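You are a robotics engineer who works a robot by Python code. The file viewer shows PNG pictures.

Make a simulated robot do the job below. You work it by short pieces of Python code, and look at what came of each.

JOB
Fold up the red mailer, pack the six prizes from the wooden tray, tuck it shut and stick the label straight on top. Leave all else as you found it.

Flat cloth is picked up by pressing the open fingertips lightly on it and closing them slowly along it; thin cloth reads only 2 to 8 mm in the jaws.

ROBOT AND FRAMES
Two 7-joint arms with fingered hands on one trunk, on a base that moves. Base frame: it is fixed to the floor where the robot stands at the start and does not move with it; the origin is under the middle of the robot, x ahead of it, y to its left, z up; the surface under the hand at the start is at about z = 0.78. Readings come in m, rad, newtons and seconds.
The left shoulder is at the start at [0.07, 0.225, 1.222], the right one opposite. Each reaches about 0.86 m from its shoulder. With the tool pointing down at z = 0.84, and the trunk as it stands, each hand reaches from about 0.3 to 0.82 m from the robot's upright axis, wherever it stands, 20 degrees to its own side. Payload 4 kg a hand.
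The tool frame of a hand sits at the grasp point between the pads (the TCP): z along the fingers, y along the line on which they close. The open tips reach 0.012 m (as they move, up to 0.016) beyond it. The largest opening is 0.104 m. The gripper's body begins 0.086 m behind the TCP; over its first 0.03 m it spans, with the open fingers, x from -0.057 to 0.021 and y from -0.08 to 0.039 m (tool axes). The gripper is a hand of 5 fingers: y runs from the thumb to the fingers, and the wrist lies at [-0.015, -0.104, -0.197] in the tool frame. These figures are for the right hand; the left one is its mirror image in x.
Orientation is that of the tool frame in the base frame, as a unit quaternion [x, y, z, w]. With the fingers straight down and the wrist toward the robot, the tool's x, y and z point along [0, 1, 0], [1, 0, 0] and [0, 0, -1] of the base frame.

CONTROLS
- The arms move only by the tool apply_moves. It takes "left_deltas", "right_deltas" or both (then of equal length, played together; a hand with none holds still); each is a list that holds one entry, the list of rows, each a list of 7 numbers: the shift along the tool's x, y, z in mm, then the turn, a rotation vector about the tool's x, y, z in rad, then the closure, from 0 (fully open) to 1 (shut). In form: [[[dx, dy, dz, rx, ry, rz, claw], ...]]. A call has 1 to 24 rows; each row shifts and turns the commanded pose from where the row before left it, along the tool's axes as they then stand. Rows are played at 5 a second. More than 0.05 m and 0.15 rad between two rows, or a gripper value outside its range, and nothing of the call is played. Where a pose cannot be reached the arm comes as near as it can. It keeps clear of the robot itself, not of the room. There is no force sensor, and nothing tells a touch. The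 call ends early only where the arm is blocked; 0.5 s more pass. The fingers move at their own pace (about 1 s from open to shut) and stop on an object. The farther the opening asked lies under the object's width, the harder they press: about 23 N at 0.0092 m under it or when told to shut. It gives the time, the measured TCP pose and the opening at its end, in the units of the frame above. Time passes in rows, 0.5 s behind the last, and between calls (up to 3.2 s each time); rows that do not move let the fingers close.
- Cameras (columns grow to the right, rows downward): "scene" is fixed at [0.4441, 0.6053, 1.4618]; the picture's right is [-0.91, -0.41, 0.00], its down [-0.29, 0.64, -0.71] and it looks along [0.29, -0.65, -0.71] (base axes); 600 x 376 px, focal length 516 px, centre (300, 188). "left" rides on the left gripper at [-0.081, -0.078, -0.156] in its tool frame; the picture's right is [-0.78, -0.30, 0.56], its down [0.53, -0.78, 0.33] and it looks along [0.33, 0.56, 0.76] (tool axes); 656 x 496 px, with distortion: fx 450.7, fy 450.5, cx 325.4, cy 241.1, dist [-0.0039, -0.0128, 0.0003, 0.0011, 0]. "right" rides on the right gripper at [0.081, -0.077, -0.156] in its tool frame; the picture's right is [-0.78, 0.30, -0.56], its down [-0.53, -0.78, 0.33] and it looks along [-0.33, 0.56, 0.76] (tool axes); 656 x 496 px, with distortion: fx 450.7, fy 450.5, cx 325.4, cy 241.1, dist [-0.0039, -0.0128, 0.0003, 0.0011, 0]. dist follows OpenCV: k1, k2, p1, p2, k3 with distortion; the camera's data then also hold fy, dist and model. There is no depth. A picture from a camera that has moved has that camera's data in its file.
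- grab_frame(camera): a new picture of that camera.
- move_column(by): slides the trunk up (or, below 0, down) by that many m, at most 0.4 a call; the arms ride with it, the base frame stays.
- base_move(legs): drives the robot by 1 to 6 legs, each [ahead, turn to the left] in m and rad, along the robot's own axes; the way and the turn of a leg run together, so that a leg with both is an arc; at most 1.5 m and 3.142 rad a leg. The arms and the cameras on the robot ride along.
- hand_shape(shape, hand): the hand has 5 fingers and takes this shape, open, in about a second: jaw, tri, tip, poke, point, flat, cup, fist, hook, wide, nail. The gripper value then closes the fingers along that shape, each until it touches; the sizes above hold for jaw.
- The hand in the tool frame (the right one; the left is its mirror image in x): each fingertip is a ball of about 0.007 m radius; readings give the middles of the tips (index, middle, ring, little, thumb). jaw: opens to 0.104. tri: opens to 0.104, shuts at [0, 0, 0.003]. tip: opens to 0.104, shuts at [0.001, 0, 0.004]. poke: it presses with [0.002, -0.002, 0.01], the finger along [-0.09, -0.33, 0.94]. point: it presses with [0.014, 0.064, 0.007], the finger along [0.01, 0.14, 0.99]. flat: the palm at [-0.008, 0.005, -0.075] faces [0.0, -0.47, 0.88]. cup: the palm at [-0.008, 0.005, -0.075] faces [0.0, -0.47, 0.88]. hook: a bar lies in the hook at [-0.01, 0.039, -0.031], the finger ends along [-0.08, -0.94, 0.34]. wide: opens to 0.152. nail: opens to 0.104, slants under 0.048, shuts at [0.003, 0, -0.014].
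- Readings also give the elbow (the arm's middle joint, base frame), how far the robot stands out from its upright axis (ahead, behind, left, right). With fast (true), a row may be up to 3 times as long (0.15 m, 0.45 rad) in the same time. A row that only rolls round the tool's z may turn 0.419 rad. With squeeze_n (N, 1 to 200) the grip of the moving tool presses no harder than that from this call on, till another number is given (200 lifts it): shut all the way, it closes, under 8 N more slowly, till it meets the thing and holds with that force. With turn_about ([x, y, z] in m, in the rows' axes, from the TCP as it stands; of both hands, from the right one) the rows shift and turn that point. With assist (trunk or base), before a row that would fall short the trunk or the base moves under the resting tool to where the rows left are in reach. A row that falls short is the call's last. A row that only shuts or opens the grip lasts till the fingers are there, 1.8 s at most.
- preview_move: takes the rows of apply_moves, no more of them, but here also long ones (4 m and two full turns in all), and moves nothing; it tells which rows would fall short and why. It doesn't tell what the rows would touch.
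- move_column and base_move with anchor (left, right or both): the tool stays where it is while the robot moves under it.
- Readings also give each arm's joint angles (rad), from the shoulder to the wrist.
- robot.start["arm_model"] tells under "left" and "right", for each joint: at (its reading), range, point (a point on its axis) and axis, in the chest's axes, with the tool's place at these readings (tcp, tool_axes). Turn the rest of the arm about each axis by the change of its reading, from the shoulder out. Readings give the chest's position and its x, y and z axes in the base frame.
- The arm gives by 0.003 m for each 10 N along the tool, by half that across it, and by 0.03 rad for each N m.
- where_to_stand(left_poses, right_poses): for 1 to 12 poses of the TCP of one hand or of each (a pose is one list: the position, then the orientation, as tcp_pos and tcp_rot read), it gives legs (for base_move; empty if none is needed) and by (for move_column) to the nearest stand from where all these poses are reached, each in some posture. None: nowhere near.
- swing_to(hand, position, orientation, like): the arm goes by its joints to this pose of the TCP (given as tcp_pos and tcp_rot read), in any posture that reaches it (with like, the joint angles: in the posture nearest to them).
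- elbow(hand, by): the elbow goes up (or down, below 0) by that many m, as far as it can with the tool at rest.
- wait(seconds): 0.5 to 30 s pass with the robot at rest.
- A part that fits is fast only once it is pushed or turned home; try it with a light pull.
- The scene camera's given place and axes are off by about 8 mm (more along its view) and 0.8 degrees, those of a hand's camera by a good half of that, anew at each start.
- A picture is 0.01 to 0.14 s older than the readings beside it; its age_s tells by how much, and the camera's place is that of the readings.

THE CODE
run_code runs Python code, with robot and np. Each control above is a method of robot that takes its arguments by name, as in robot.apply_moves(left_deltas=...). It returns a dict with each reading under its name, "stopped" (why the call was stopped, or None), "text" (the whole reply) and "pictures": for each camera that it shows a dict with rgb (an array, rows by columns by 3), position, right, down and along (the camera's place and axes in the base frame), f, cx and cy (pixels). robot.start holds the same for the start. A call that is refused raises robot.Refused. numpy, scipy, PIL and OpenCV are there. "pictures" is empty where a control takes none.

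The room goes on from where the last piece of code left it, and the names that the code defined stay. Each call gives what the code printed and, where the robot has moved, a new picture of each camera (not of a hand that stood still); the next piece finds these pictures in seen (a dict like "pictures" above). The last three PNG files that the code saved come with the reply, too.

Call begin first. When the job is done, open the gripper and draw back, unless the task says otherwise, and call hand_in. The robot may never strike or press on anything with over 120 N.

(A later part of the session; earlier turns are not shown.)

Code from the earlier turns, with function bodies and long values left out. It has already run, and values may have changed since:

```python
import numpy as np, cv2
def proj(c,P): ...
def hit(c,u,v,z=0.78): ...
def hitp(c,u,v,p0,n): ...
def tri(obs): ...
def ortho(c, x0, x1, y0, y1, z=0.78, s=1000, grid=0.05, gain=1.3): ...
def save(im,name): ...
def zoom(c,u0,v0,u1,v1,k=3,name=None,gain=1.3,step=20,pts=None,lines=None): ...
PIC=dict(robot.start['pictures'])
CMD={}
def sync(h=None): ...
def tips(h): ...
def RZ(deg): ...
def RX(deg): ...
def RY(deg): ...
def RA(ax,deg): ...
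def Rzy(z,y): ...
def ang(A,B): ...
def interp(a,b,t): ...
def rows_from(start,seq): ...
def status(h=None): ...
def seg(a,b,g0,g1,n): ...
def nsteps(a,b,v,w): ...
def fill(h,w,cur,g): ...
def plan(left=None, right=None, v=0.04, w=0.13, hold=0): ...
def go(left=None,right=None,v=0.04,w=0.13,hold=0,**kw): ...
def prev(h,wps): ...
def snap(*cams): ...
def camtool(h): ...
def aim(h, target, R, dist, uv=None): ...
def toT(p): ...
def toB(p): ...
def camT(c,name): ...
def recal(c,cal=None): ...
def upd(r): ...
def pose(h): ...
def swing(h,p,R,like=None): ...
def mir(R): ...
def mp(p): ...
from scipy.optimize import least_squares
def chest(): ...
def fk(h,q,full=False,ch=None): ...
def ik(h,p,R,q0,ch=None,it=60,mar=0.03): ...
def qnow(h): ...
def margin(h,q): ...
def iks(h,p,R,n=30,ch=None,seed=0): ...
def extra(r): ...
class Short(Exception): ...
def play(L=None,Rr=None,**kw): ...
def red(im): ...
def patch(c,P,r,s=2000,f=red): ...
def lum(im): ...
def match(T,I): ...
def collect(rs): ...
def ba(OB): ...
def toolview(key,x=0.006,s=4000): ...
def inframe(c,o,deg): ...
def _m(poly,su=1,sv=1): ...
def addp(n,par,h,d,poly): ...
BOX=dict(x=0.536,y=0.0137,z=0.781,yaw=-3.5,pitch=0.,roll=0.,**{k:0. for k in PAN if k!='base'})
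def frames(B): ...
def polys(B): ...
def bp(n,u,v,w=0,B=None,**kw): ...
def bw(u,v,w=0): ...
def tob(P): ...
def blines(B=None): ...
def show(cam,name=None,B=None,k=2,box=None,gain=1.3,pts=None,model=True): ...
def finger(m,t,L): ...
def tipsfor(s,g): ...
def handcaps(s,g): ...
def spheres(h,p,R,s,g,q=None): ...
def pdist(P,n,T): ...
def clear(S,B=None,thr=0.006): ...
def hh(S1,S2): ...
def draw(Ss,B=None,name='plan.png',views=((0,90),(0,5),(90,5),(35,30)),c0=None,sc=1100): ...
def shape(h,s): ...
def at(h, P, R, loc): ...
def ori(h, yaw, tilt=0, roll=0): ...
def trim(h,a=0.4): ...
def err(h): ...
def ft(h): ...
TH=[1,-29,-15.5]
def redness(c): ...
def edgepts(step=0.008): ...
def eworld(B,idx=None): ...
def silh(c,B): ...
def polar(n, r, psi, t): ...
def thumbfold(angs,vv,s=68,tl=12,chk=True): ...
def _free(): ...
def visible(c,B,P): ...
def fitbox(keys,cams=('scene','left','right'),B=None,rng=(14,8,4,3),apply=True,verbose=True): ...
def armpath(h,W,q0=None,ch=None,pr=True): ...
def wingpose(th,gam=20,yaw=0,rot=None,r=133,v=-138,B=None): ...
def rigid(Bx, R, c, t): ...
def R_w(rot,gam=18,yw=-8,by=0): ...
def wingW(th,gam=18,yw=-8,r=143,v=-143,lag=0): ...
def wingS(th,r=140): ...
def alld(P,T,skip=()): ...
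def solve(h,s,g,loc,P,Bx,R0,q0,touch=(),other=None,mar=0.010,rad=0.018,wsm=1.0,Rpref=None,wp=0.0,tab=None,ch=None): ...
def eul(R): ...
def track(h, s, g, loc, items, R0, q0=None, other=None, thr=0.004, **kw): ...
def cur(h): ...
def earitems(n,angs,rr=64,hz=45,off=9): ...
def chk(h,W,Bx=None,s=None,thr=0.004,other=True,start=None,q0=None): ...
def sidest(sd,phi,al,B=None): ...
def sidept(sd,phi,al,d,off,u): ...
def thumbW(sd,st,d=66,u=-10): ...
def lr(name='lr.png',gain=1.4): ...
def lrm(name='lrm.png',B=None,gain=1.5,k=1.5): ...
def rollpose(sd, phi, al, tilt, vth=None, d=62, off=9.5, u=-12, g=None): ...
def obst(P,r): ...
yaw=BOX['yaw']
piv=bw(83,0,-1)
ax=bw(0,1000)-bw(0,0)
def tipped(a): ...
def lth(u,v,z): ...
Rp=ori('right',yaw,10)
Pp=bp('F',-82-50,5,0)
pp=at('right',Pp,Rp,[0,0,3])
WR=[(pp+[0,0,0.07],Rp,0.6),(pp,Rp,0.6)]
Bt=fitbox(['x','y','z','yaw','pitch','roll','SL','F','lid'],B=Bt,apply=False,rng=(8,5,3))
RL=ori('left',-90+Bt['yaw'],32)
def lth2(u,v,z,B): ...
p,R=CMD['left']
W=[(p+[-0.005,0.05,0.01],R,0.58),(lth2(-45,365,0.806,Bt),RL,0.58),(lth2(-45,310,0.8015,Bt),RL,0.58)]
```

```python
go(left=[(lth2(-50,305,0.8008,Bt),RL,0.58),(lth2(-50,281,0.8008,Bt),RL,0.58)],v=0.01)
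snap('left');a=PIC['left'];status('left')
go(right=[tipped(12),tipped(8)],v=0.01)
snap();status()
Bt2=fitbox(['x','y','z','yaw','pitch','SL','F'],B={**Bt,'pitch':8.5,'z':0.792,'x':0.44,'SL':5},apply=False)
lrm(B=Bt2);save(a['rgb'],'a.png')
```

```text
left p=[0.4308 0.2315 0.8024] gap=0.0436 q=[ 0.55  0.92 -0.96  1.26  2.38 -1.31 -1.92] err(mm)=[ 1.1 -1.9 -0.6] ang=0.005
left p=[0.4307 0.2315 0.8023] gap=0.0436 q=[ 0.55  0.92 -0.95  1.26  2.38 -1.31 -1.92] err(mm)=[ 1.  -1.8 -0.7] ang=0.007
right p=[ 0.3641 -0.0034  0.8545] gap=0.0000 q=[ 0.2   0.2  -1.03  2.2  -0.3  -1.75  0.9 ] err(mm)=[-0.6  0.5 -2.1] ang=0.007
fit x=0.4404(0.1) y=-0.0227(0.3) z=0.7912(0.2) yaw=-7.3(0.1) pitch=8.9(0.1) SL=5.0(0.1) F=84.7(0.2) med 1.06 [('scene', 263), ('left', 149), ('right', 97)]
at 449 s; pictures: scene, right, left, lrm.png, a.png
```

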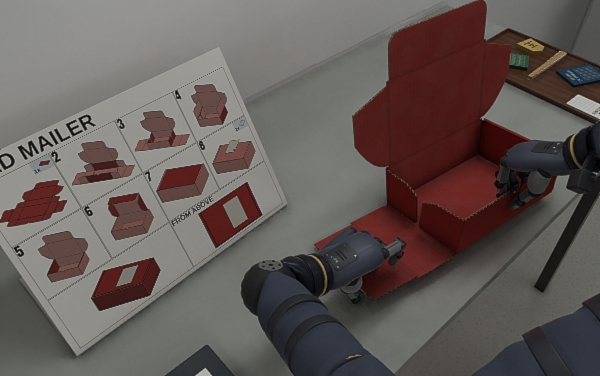

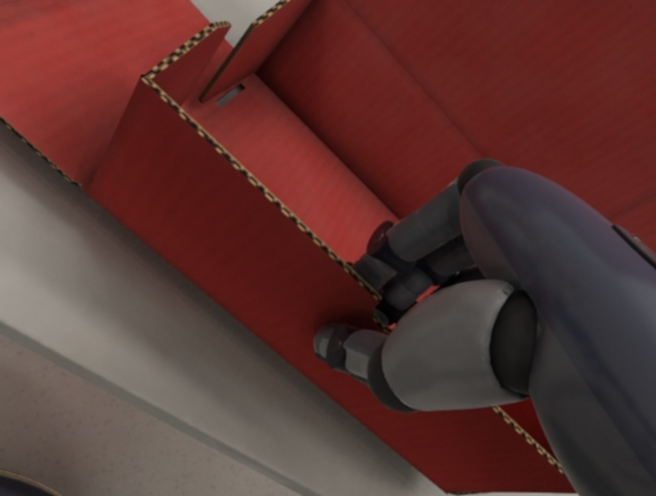

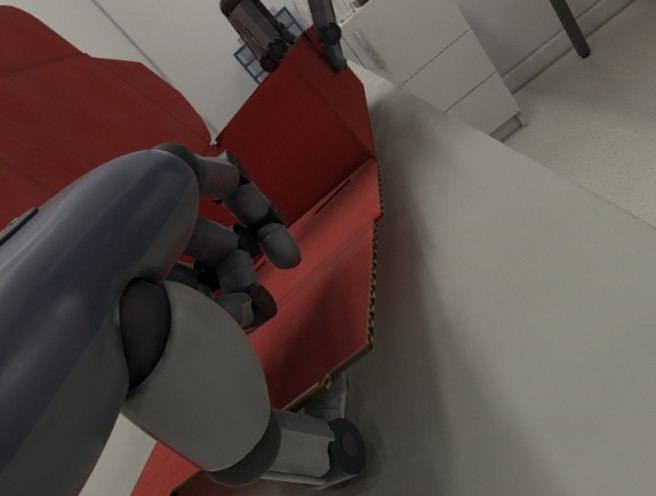

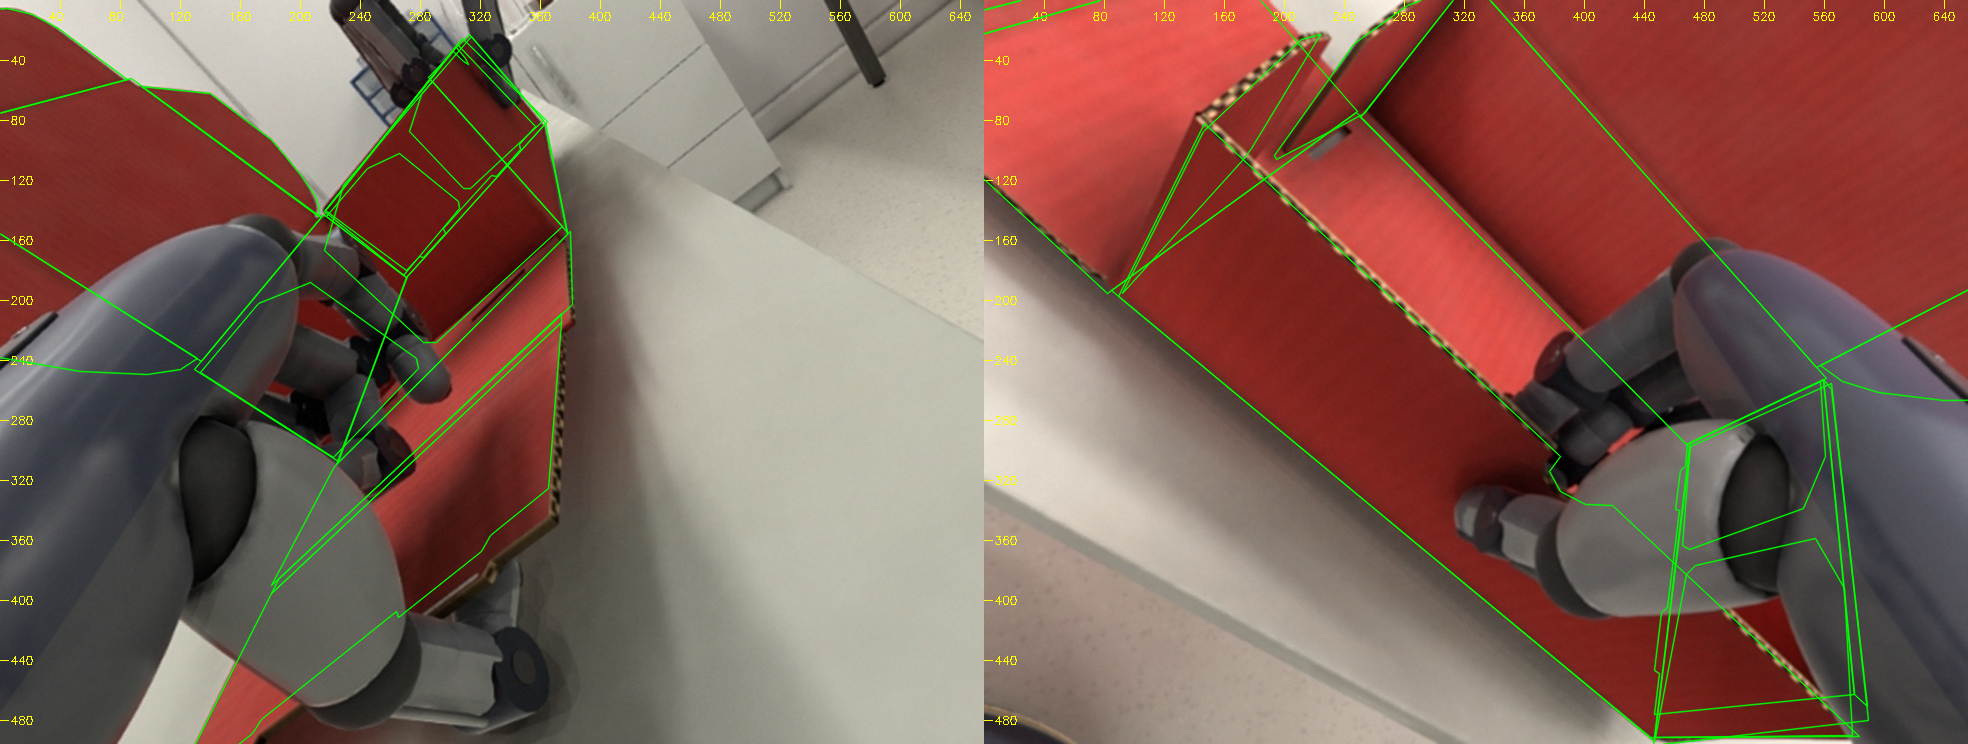

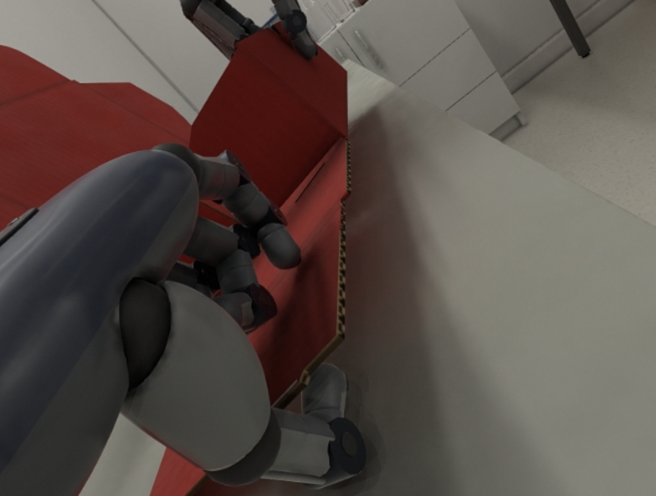

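```python
go(right=[tipped(4),tipped(0.3)],v=0.008,hold=1); status('right')
go(right=[(None,None,0.65)],hold=2)
snap();status()
BOX.update(x=0.437,y=-0.02,yaw=-7.3,F=86,SL=9,lid=-0.5)
fitbox(['x','y','yaw','SL','F','lid'])
lrm();p,R=pose('left');print(tob(p+R@ft('left')[4]/1000))
```

```text
right p=[ 0.3563 -0.0047  0.8339] gap=0.0000 q=[ 0.13  0.27 -1.13  2.19 -0.48 -1.6   1.  ] err(mm)=[ 0.5 -0.4 -0.9] ang=0.007
left p=[0.4307 0.2316 0.8023] gap=0.0432 q=[ 0.55  0.92 -0.95  1.26  2.38 -1.31 -1.92] err(mm)=[ 1.1 -1.8 -0.7] ang=0.007
right p=[ 0.3562 -0.0048  0.8338] gap=0.0348 q=[ 0.13  0.27 -1.13  2.19 -0.48 -1.6   1.  ] err(mm)=[ 0.3 -0.6 -1. ] ang=0.007
fit x=0.4409(0.1) y=-0.0238(0.3) yaw=-7.6(0.1) SL=9.0(0.2) F=85.9(0.2) lid=-1.4(0.2) med 0.73 [('scene', 278), ('left', 199), ('right', 84)]
[-45.646  285.8685  18.4527]
at 452 s; pictures: scene, right, lrm.png
```

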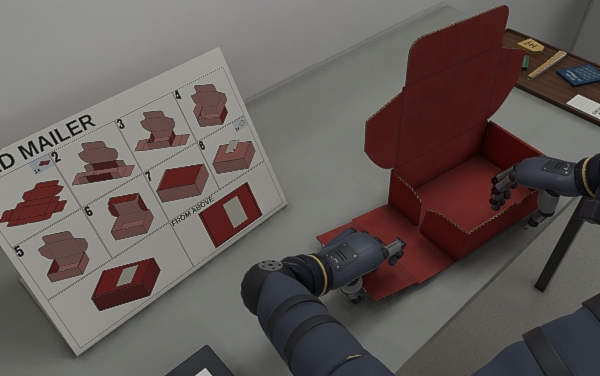

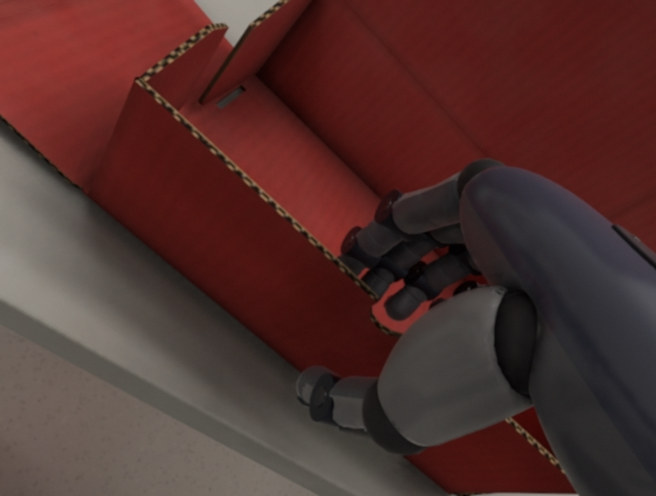

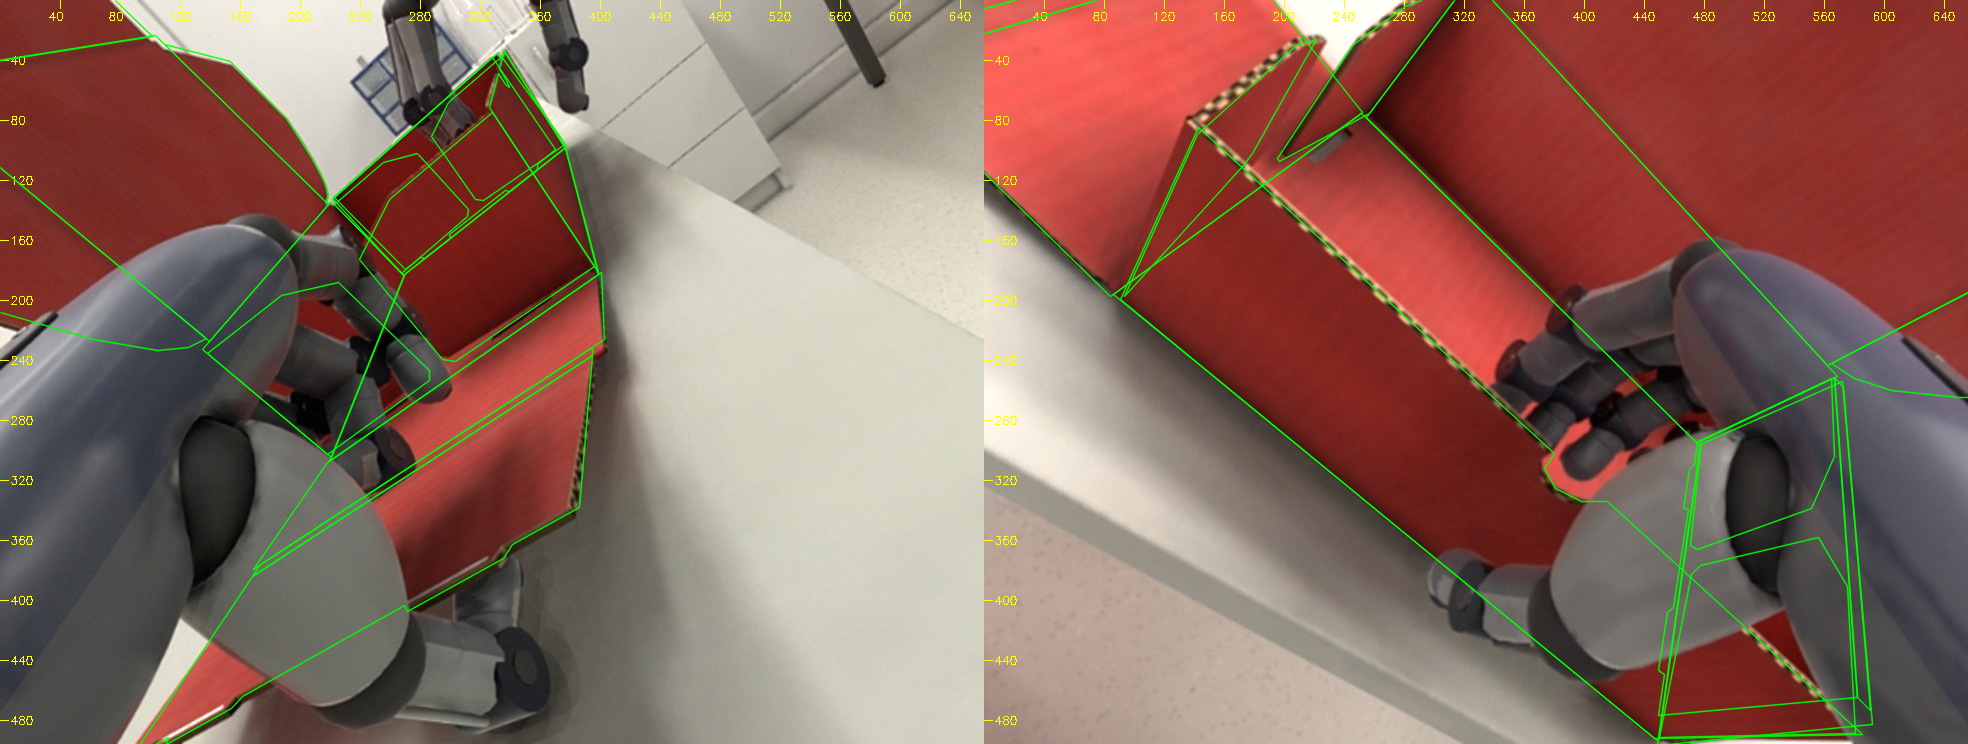

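```python
yaw=BOX['yaw']
p,R=CMD['right'];Rh=ori('right',90+yaw,0);Ph=bw(-10,-55);Ph[2]=0.788
W=[(p+[0.005,-0.005,0.075],R,0.7),(Ph+[-0.01,-0.0,0.125],Rh,0.7),(Ph+[0,0,0.04],Rh,0.7),(Ph+[0,0,0.014],Rh,0.7)]
chk('right',W);print(prev('right',W)[:30])
go(right=W,v=0.03);trim('right',0.4);status('right')
go(right=[(Ph,Rh,0.7)],v=0.005);status('right')
snap();fitbox(['x','y','yaw','SL','F','lid','eFL','eBL']);lrm()
```

```text
chk right margin 0.11 ikerr 0.000 {}
every row is in reach
right fi
right p=[ 0.4237 -0.0768  0.8014] gap=0.0305 q=[ 0.51  0.63 -0.9   1.83  1.15 -1.12 -0.65] err(mm)=[-0.1  0.1 -0.4] ang=0.001
right p=[ 0.4241 -0.0754  0.795 ] gap=0.0313 q=[ 0.5   0.62 -0.91  1.81  1.14 -1.11 -0.66] err(mm)=[0.3 1.6 7. ] ang=0.006
fit x=0.4402(0.1) y=-0.024(0.1) yaw=-7.6(0.1) SL=9.0(0.2) F=84.6(0.2) lid=-2.1(0.2) eFL=80.1(1.6) eBL=85.6(1.2) med 0.89 [('scene', 300), ('left', 175), ('right', 31)]
at 457 s; pictures: scene, right, lrm.png
```

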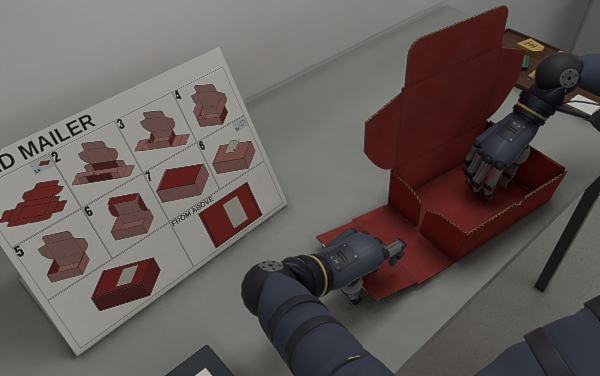

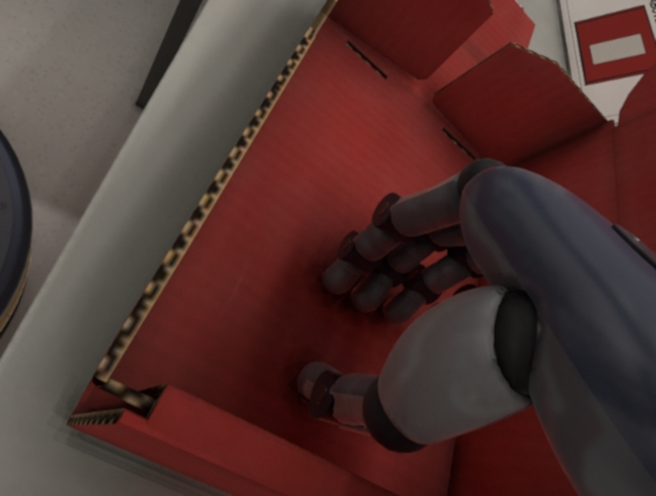

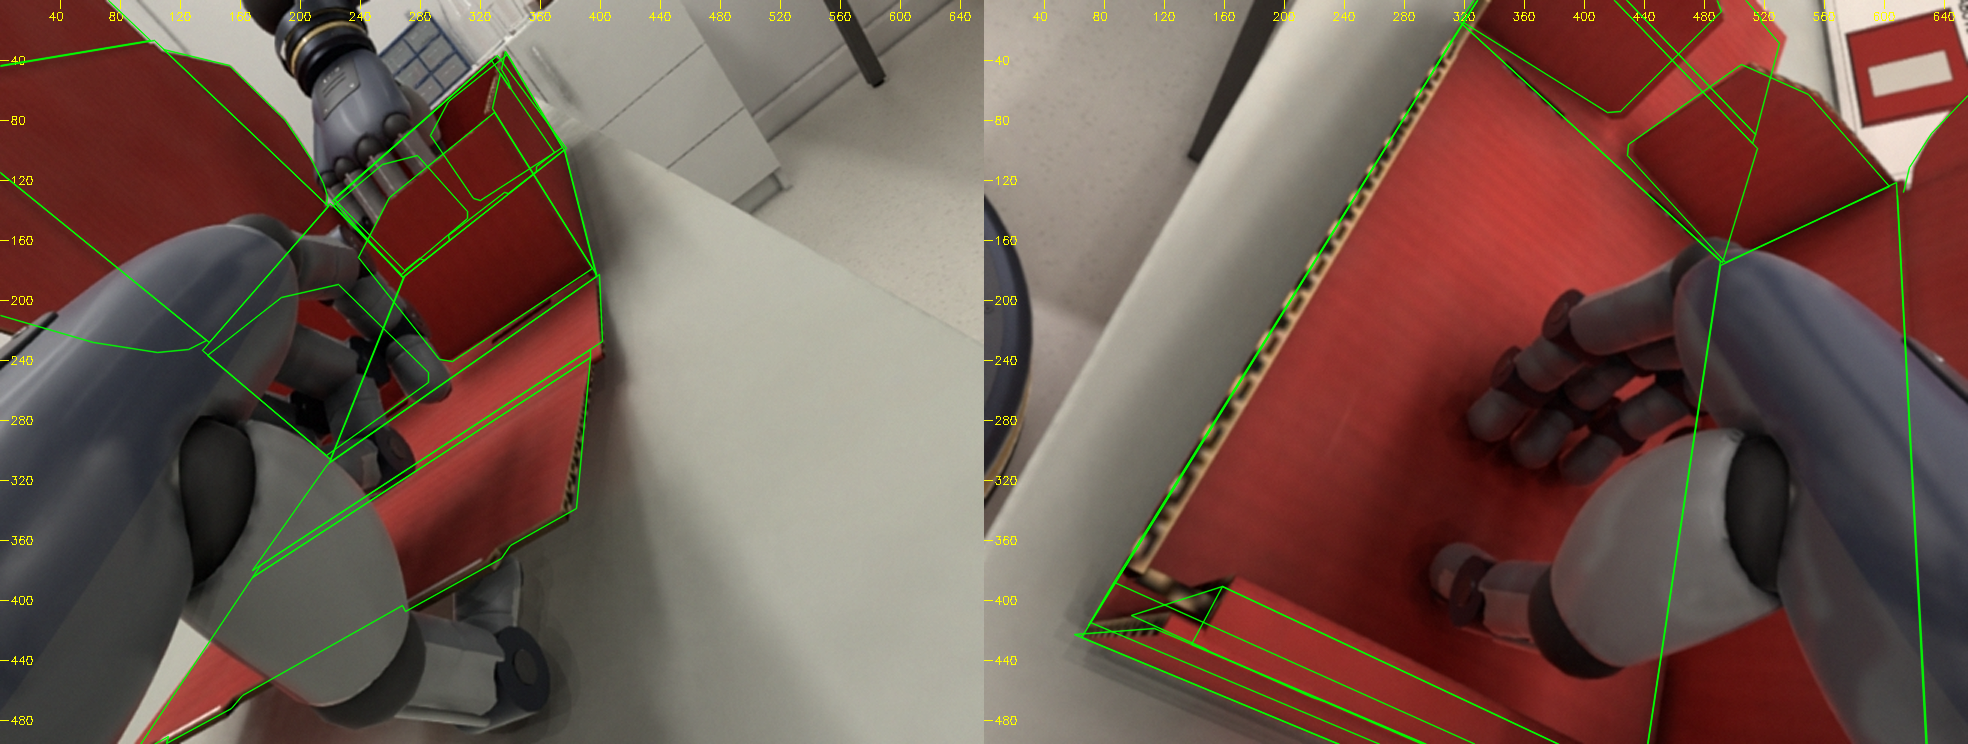

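```python
W=thumbW('L',[(10,0)],d=64,u=-42)+thumbW('L',[(13,2)],d=64,u=-28)+thumbW('L',[(18,5)],d=65,u=-14)+thumbW('L',[(28,11),(40,17),(55,21),(70,24)])
print([eul(w[1]) for w in W]);print(prev('left',W)[:60])
q=qnow('left')
for (a,b),w in zip([(10,0),(13,2),(18,5),(28,11),(40,17),(55,21),(70,24)],W):
    q,e=ik('left',*w,q);S=spheres('left',*w,'nail',0.58,q);print(a,round(margin('left',q),2),clear(S,sidest('L',a,b)),round(obst(S[0],S[1]).min()*1000))
go(left=W[:3],v=0.008);snap('left');a=PIC['left']
go(left=W[3:],v=0.014)
snap();status()
BOX.update(SL=73,rL=10,IL=10)
fitbox(['x','y','yaw','SL','IL','F','lid'])
lrm();save(a['rgb'],'a.png')
```

```text
[(-96, 30, 0), (-96, 29, 0), (-96, 27, 0), (-96, 24, 0), (-96, 24, 0), (-96, 23, 0), (-96, 23, 0)]
every row is in reach
left fingertips at the last pose, as n
10 0.51 [('IL', 'th', 1), ('table', 'th', 3)] 3
13 0.53 [('IL', 'th', 1)] 14
18 0.56 [('IL', 'th', 1)] 31
28 0.62 [('IL', 'th', 1)] 65
40 0.65 [('IL', 'th', 1)] 96
55 0.7 [('IL', 'th', 1)] 124
70 0.76 [('IL', 'th', 1)] 139
left p=[0.4497 0.1012 0.9277] gap=0.0440 q=[ 0.84  0.9  -1.06  1.76  2.07 -1.01 -1.22] err(mm)=[ 0.5 -1.6 -1.1] ang=0.005
right p=[ 0.4249 -0.0744  0.7933] gap=0.0310 q=[ 0.5   0.62 -0.9   1.81  1.14 -1.1  -0.66] err(mm)=[1.2 2.6 5.3] ang=0.004
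fit x=0.4405(0.1) y=-0.0207(0.2) yaw=-8.2(0.0) SL=75.4(1.5) IL=5.1(3.7) F=84.7(0.2) lid=-2.7(0.1) med 0.84 [('scene', 256), ('left', 102), ('right', 32)]
at 464 s; pictures: scene, left, lrm.png, a.png
```

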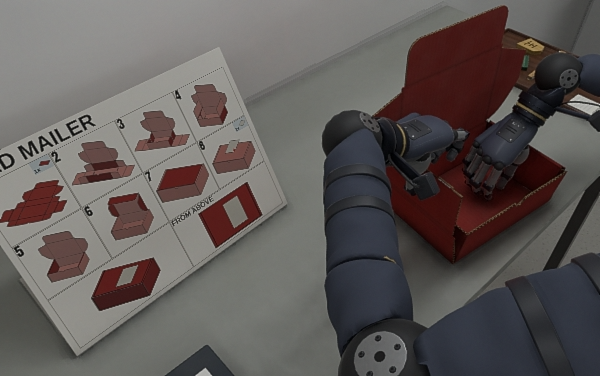

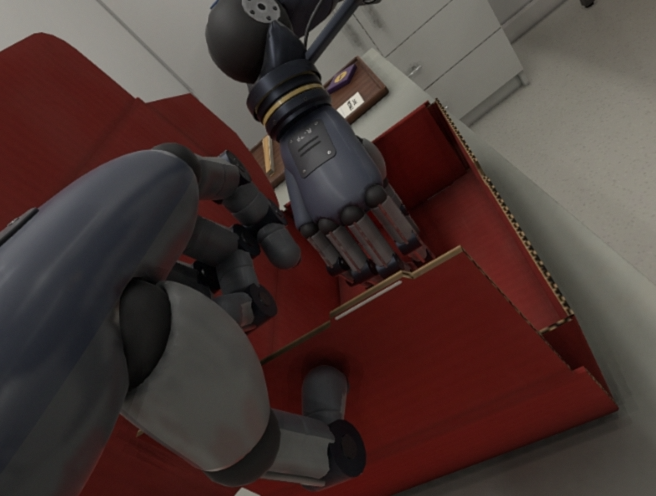

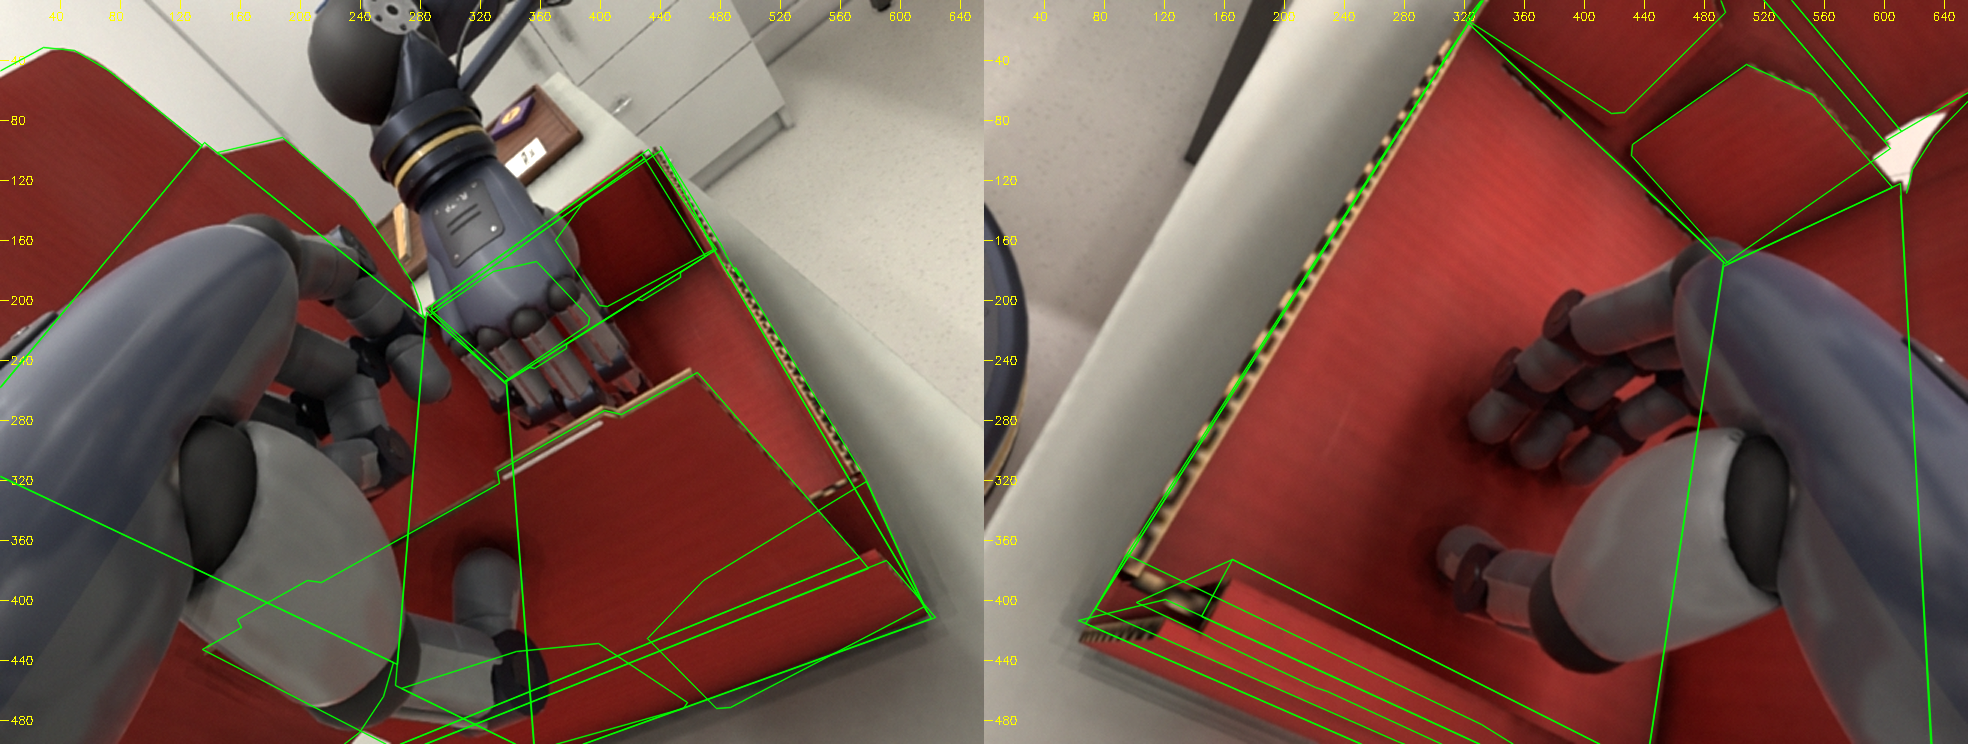

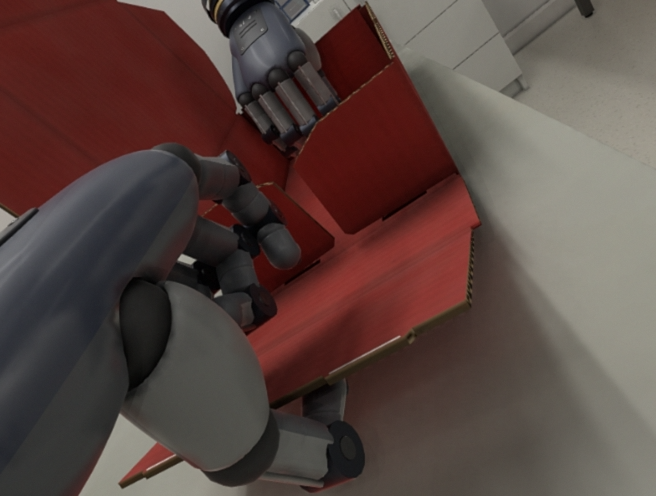

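```python
BOX.update(y=-0.0235,yaw=-7.9,F=86)
W=thumbW('L',[(81,28),(89,34),(89,50),(89,62),(89,72),(89,81)])
q=qnow('left')
for w in W:
    q,e=ik('left',*w,q);S=spheres('left',*w,'nail',0.58,q);print(hh(S,cur('right')),end=' ')
go(left=W[:3],v=0.012);print(err('left'),err('right'))
snap('left','right');fitbox(['x','y','yaw'],B={**BOX,'SL':90,'rL':25,'IL':25,'eFL':90,'eBL':90},cams=('left','right'),apply=False)
go(left=W[3:],v=0.012)
snap();status()
BOX.update(SL=90,rL=40,IL=40,eFL=90,eBL=90)
fitbox(['x','y','yaw','IL','F','lid'])
lrm()
```

```text
(101, 'f0', 'palm') (79, 'f0', 'palm') (59, 'f0', 'palm') (43, 'f0', 'palm') (30, 'f0', 'palm') (19, 'f0', 'palm') [-0.5 -0.6 -1.7] [1.2 2.8 5.3]
fit x=0.4401(0.3) y=-0.0238(0.2) yaw=-7.9(0.1) med 0.49 [('left', 44), ('right', 13)]
left p=[0.4361 0.0022 0.8808] gap=0.0435 q=[ 0.9   0.66 -1.25  1.75  1.75 -0.86 -0.94] err(mm)=[-0.3 -2.1 -2.3] ang=0.004
right p=[ 0.4248 -0.0744  0.7934] gap=0.0303 q=[ 0.5   0.62 -0.91  1.81  1.14 -1.11 -0.66] err(mm)=[1.1 2.6 5.4] ang=0.005
fit x=0.4388(0.2) y=-0.0211(0.3) yaw=-7.5(0.1) IL=42.9(0.2) F=85.7(0.3) lid=-1.6(0.2) med 0.39 [('scene', 229), ('left', 30), ('right', 14)]
at 467 s; pictures: scene, left, lrm.png
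```

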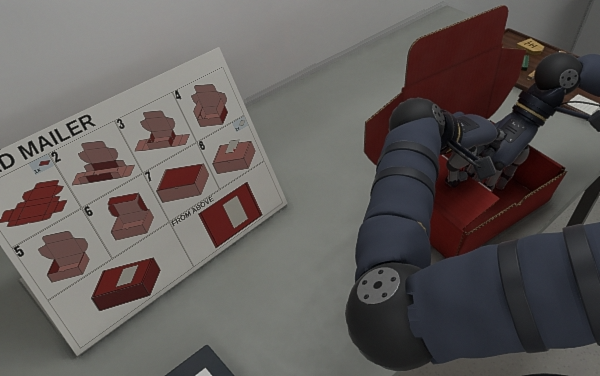

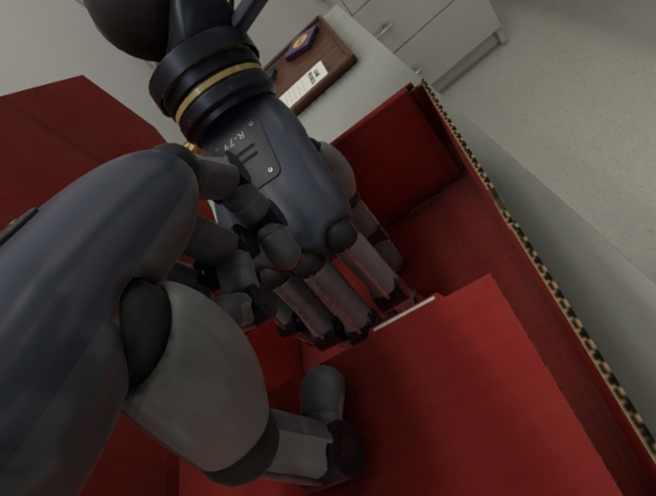

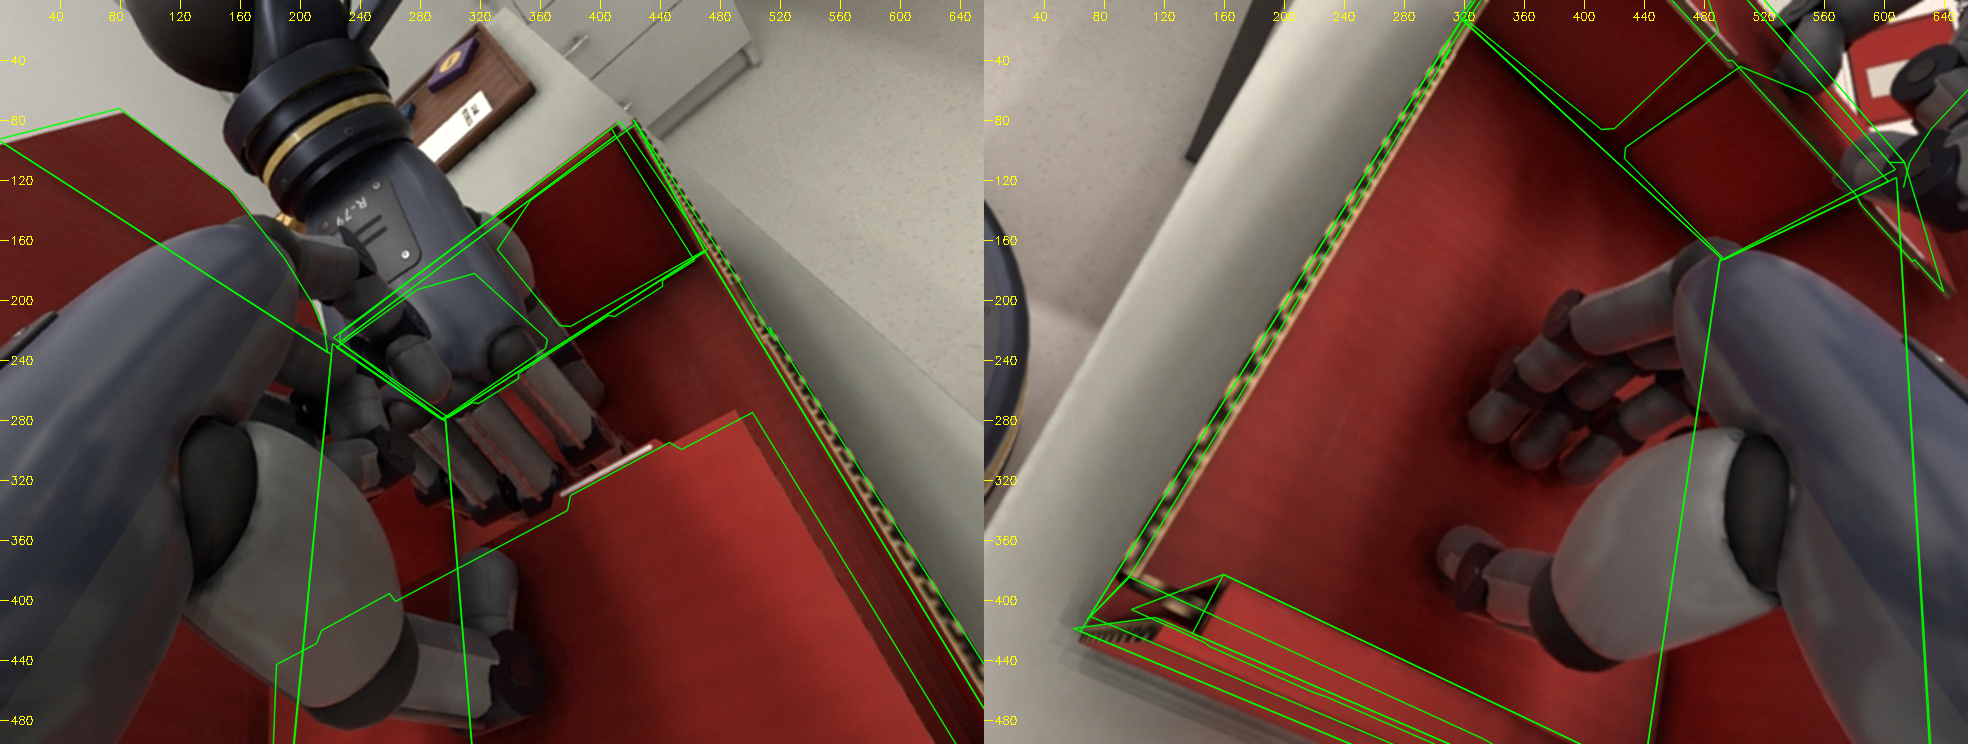

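```python
BOX.update(x=0.440,y=-0.0238,yaw=-7.8)
go(left=thumbW('L',[(89,70),(88,58),(82,50),(72,46),(62,42),(54,38)]),v=0.014)
p,R=CMD['left']
go(left=[(p+[0,0.003,0.04],R),(p+[0,0.035,0.07],R)],v=0.02)
shape('left','jaw')
snap();status()
BOX.update(SL=54.5,rL=21,IL=21,eFL=85,eBL=87)
fitbox(['x','y','yaw','SL','IL','F','lid'])
lrm()
```

```text
left p=[0.4518 0.1617 0.9856] gap=0.0957 q=[ 0.88  1.03 -0.96  1.77  2.19 -1.16 -1.23] err(mm)=[-0.9  0.3 -2. ] ang=0.003
right p=[ 0.4249 -0.0744  0.7934] gap=0.0304 q=[ 0.5   0.62 -0.91  1.81  1.14 -1.11 -0.66] err(mm)=[1.2 2.6 5.4] ang=0.005
fit x=0.4379(0.1) y=-0.0236(0.1) yaw=-7.8(0.1) SL=50.6(0.2) IL=55.8(3.1) F=87.5(0.1) lid=-3.0(0.1) med 0.53 [('scene', 297), ('left', 166), ('right', 12)]
at 473 s; pictures: scene, left, lrm.png
```

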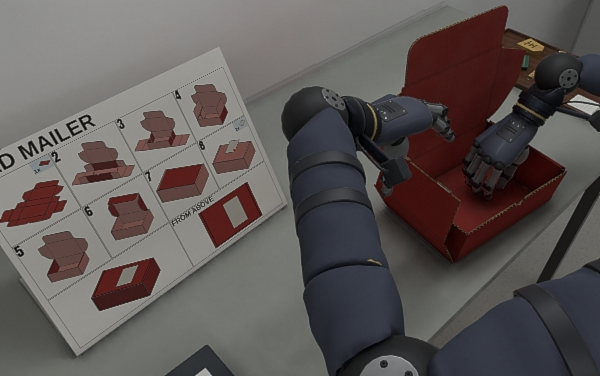

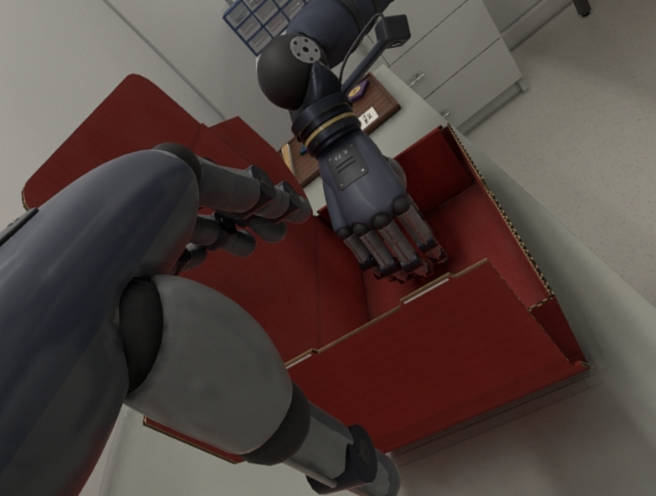

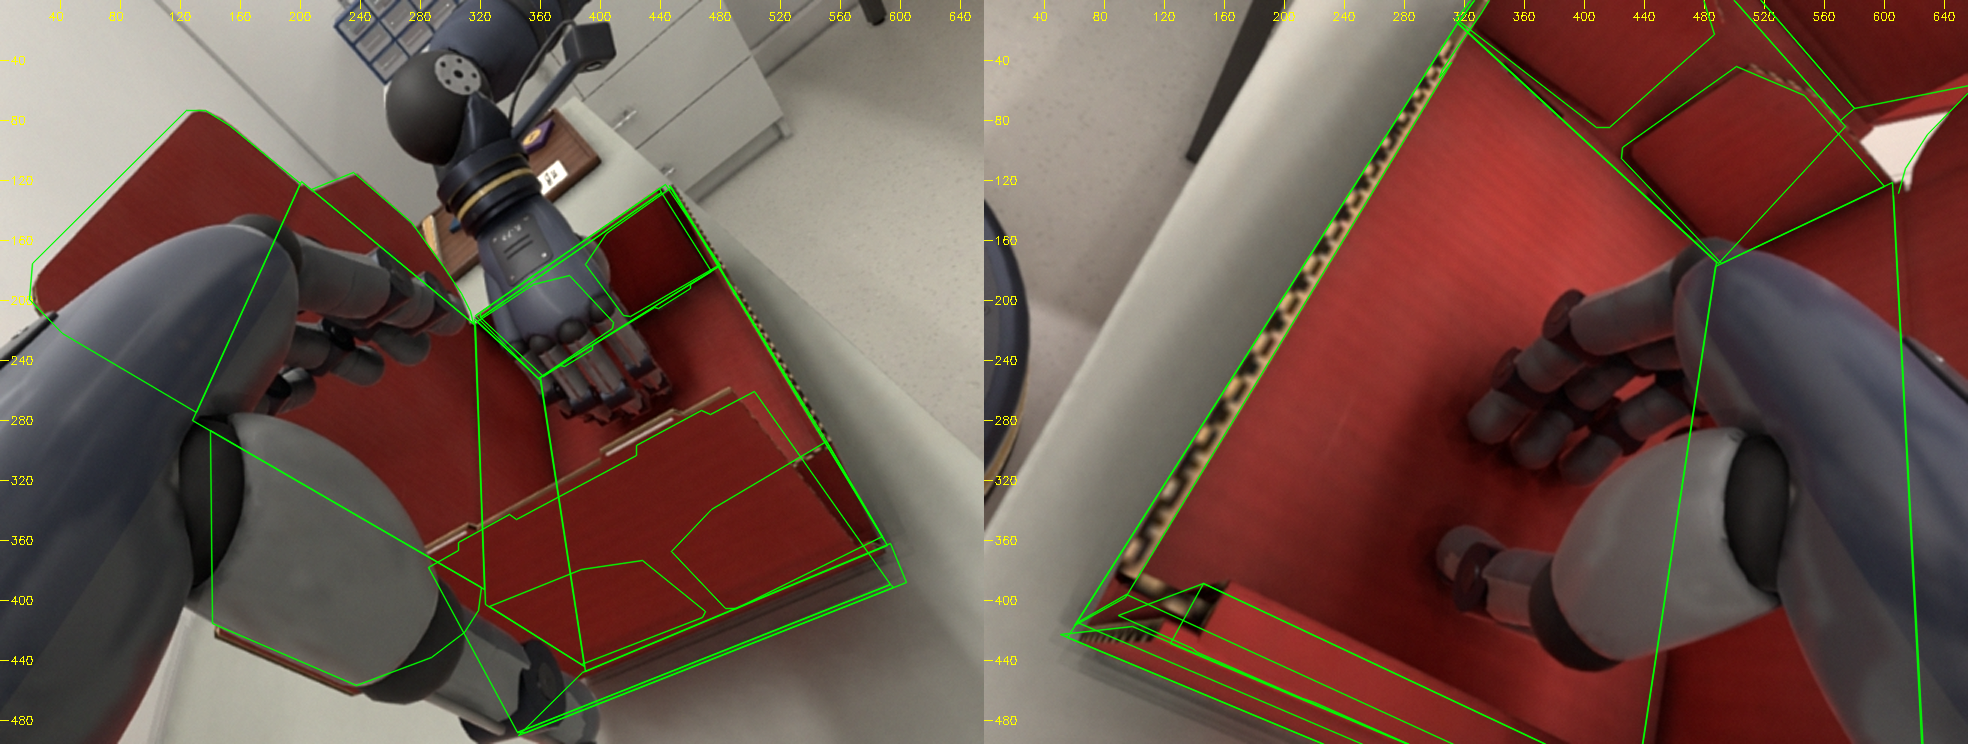

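```python
BOX.update(x=0.440,y=-0.0238,yaw=-7.7,F=88.5)
c=PIC['left']
def rs(x):
    b=sidest('L',x[0],x[1]);return np.r_[proj(c,bp('IL',-76,293,0,B=b))[0]-[487,259],proj(c,bp('SL',-83.5,208,0,B=b))[0]-[588,364]]
s=least_squares(rs,[55,45]);print(s.x,s.fun)
BOX.update(sidest('L',*s.x));lrm()
ph0,al0=s.x
STL=[(ph0,al0,42,None,24),(ph0,al0,42,None,9.5),(67,al0+1,42,None,9.5),(78,al0+3,42,None,9.5),(89,al0+8,42,None,9.5),(89.5,70,40,144,9.5),(90,85,35,137,9.5),(90,100,28,135,9.5),(90,118,18,135,9.5),(90,135,9,135,9.5),(90,150,4,135,9.5),(90,162,1,135,9.5)]
WB=[rollpose('L',a,b,t,v,off=o) for a,b,t,v,o in STL]
q=qnow('left');So=cur('right')
for s_,(p,R,g) in zip(STL,WB):
    q,e=ik('left',p,R,q);S=spheres('left',p,R,'jaw',g,q);Bx=sidest('L',s_[0],s_[1])
    print(np.round(s_[:3]),np.round(tob(p)),'g=%.2f'%g,'m=%.2f e=%.4f'%(margin('left',q),e),clear(S,Bx,0.005)[:4],hh(S,So),round(obst(S[0],S[1]).min()*1000))
p0,R0,_=WB[0]
W=[(p0+[0.002,0.012,0.09],R0,0),(p0,R0,0)]
chk('left',W);print(prev('left',W+WB[1:])[:100])
```

```text
[59.7558 45.0284] [ 4.0145 -1.7709 -2.6792  1.0294]
[60. 45. 42.] [-12. 222. 107.] g=0.00 m=0.36 e=0.0000 [] (181, 'f1', 'palm') 60
[60. 45. 42.] [-12. 208. 104.] g=0.00 m=0.37 e=0.0000 [('IL', 'f1', 0), ('IL', 'f0', 4), ('IL', 'f2', 4)] (167, 'f1', 'palm') 57
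[67. 46. 42.] [-12. 188. 107.] g=0.00 m=0.38 e=0.0000 [('IL', 'f1', 0), ('IL', 'f0', 3), ('IL', 'f2', 4)] (149, 'f1', 'palm') 60
[78. 48. 42.] [-12. 159. 106.] g=0.00 m=0.40 e=0.0000 [('IL', 'f1', 0), ('IL', 'f0', 2), ('IL', 'f2', 5)] (121, 'f1', 'palm') 59
[89. 53. 42.] [-12. 127.  98.] g=0.00 m=0.44 e=0.0000 [('IL', 'f1', 0), ('IL', 'f0', 1)] (88, 'f1', 'palm') 50
[90. 70. 40.] [-12. 108.  89.] g=0.17 m=0.49 e=0.0000 [('IL', 'f0', 0), ('IL', 'f1', 1)] (70, 'f1', 'palm') 49
[90 85 35] [-12. 100.  78.] g=0.23 m=0.57 e=0.0000 [('IL', 'f0', 0), ('eFL', 'th', 1), ('IL', 'f1', 1), ('SL', 'th', 4)] (59, 'f1', 'f1') 42
[ 90 100  28] [-12.  98.  68.] g=0.29 m=0.70 e=0.0000 [('eFL', 'th', -1), ('IL', 'f1', 1), ('IL', 'f0', 1), ('SL', 'th', 2)] (54, 'f1', 'f1') 38
[ 90 118  18] [-12.  99.  57.] g=0.38 m=0.88 e=0.0001 [('eFL', 'th', -1), ('IL', 'f0', 1), ('SL', 'th', 2), ('IL', 'f1', 2)] (52, 'f1', 'f1') 35
[ 90 135   9] [-12. 102.  46.] g=0.49 m=0.84 e=0.0001 [('eFL', 'th', -2), ('SL', 'th', 1), ('IL', 'f0', 1), ('IL', 'f1', 2)] (54, 'f1', 'f1') 33
[ 90 150   4] [-12. 107.  37.] g=0.60 m=0.84 e=0.0000 [('eFL', 'th', -2), ('SL', 'th', 1), ('IL', 'f0', 1), ('IL', 'f1', 2)] (56, 'f1', 'f1') 27
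[ 90 162   1] [-12. 113.  31.] g=0.71 m=0.83 e=0.0000 [('eFL', 'th', -2), ('SL', 'th', 1), ('IL', 'f0', 1), ('IL', 'f1', 2)] (62, 'f1', 'f1') 21
chk left margin 0.31 ikerr 0.000 {}
every row is in reach
left fingertips at the last pose, as now bent (base frame): [[0.441, -0.066, 0
at 473 s; pictures: scene, lrm.png
```

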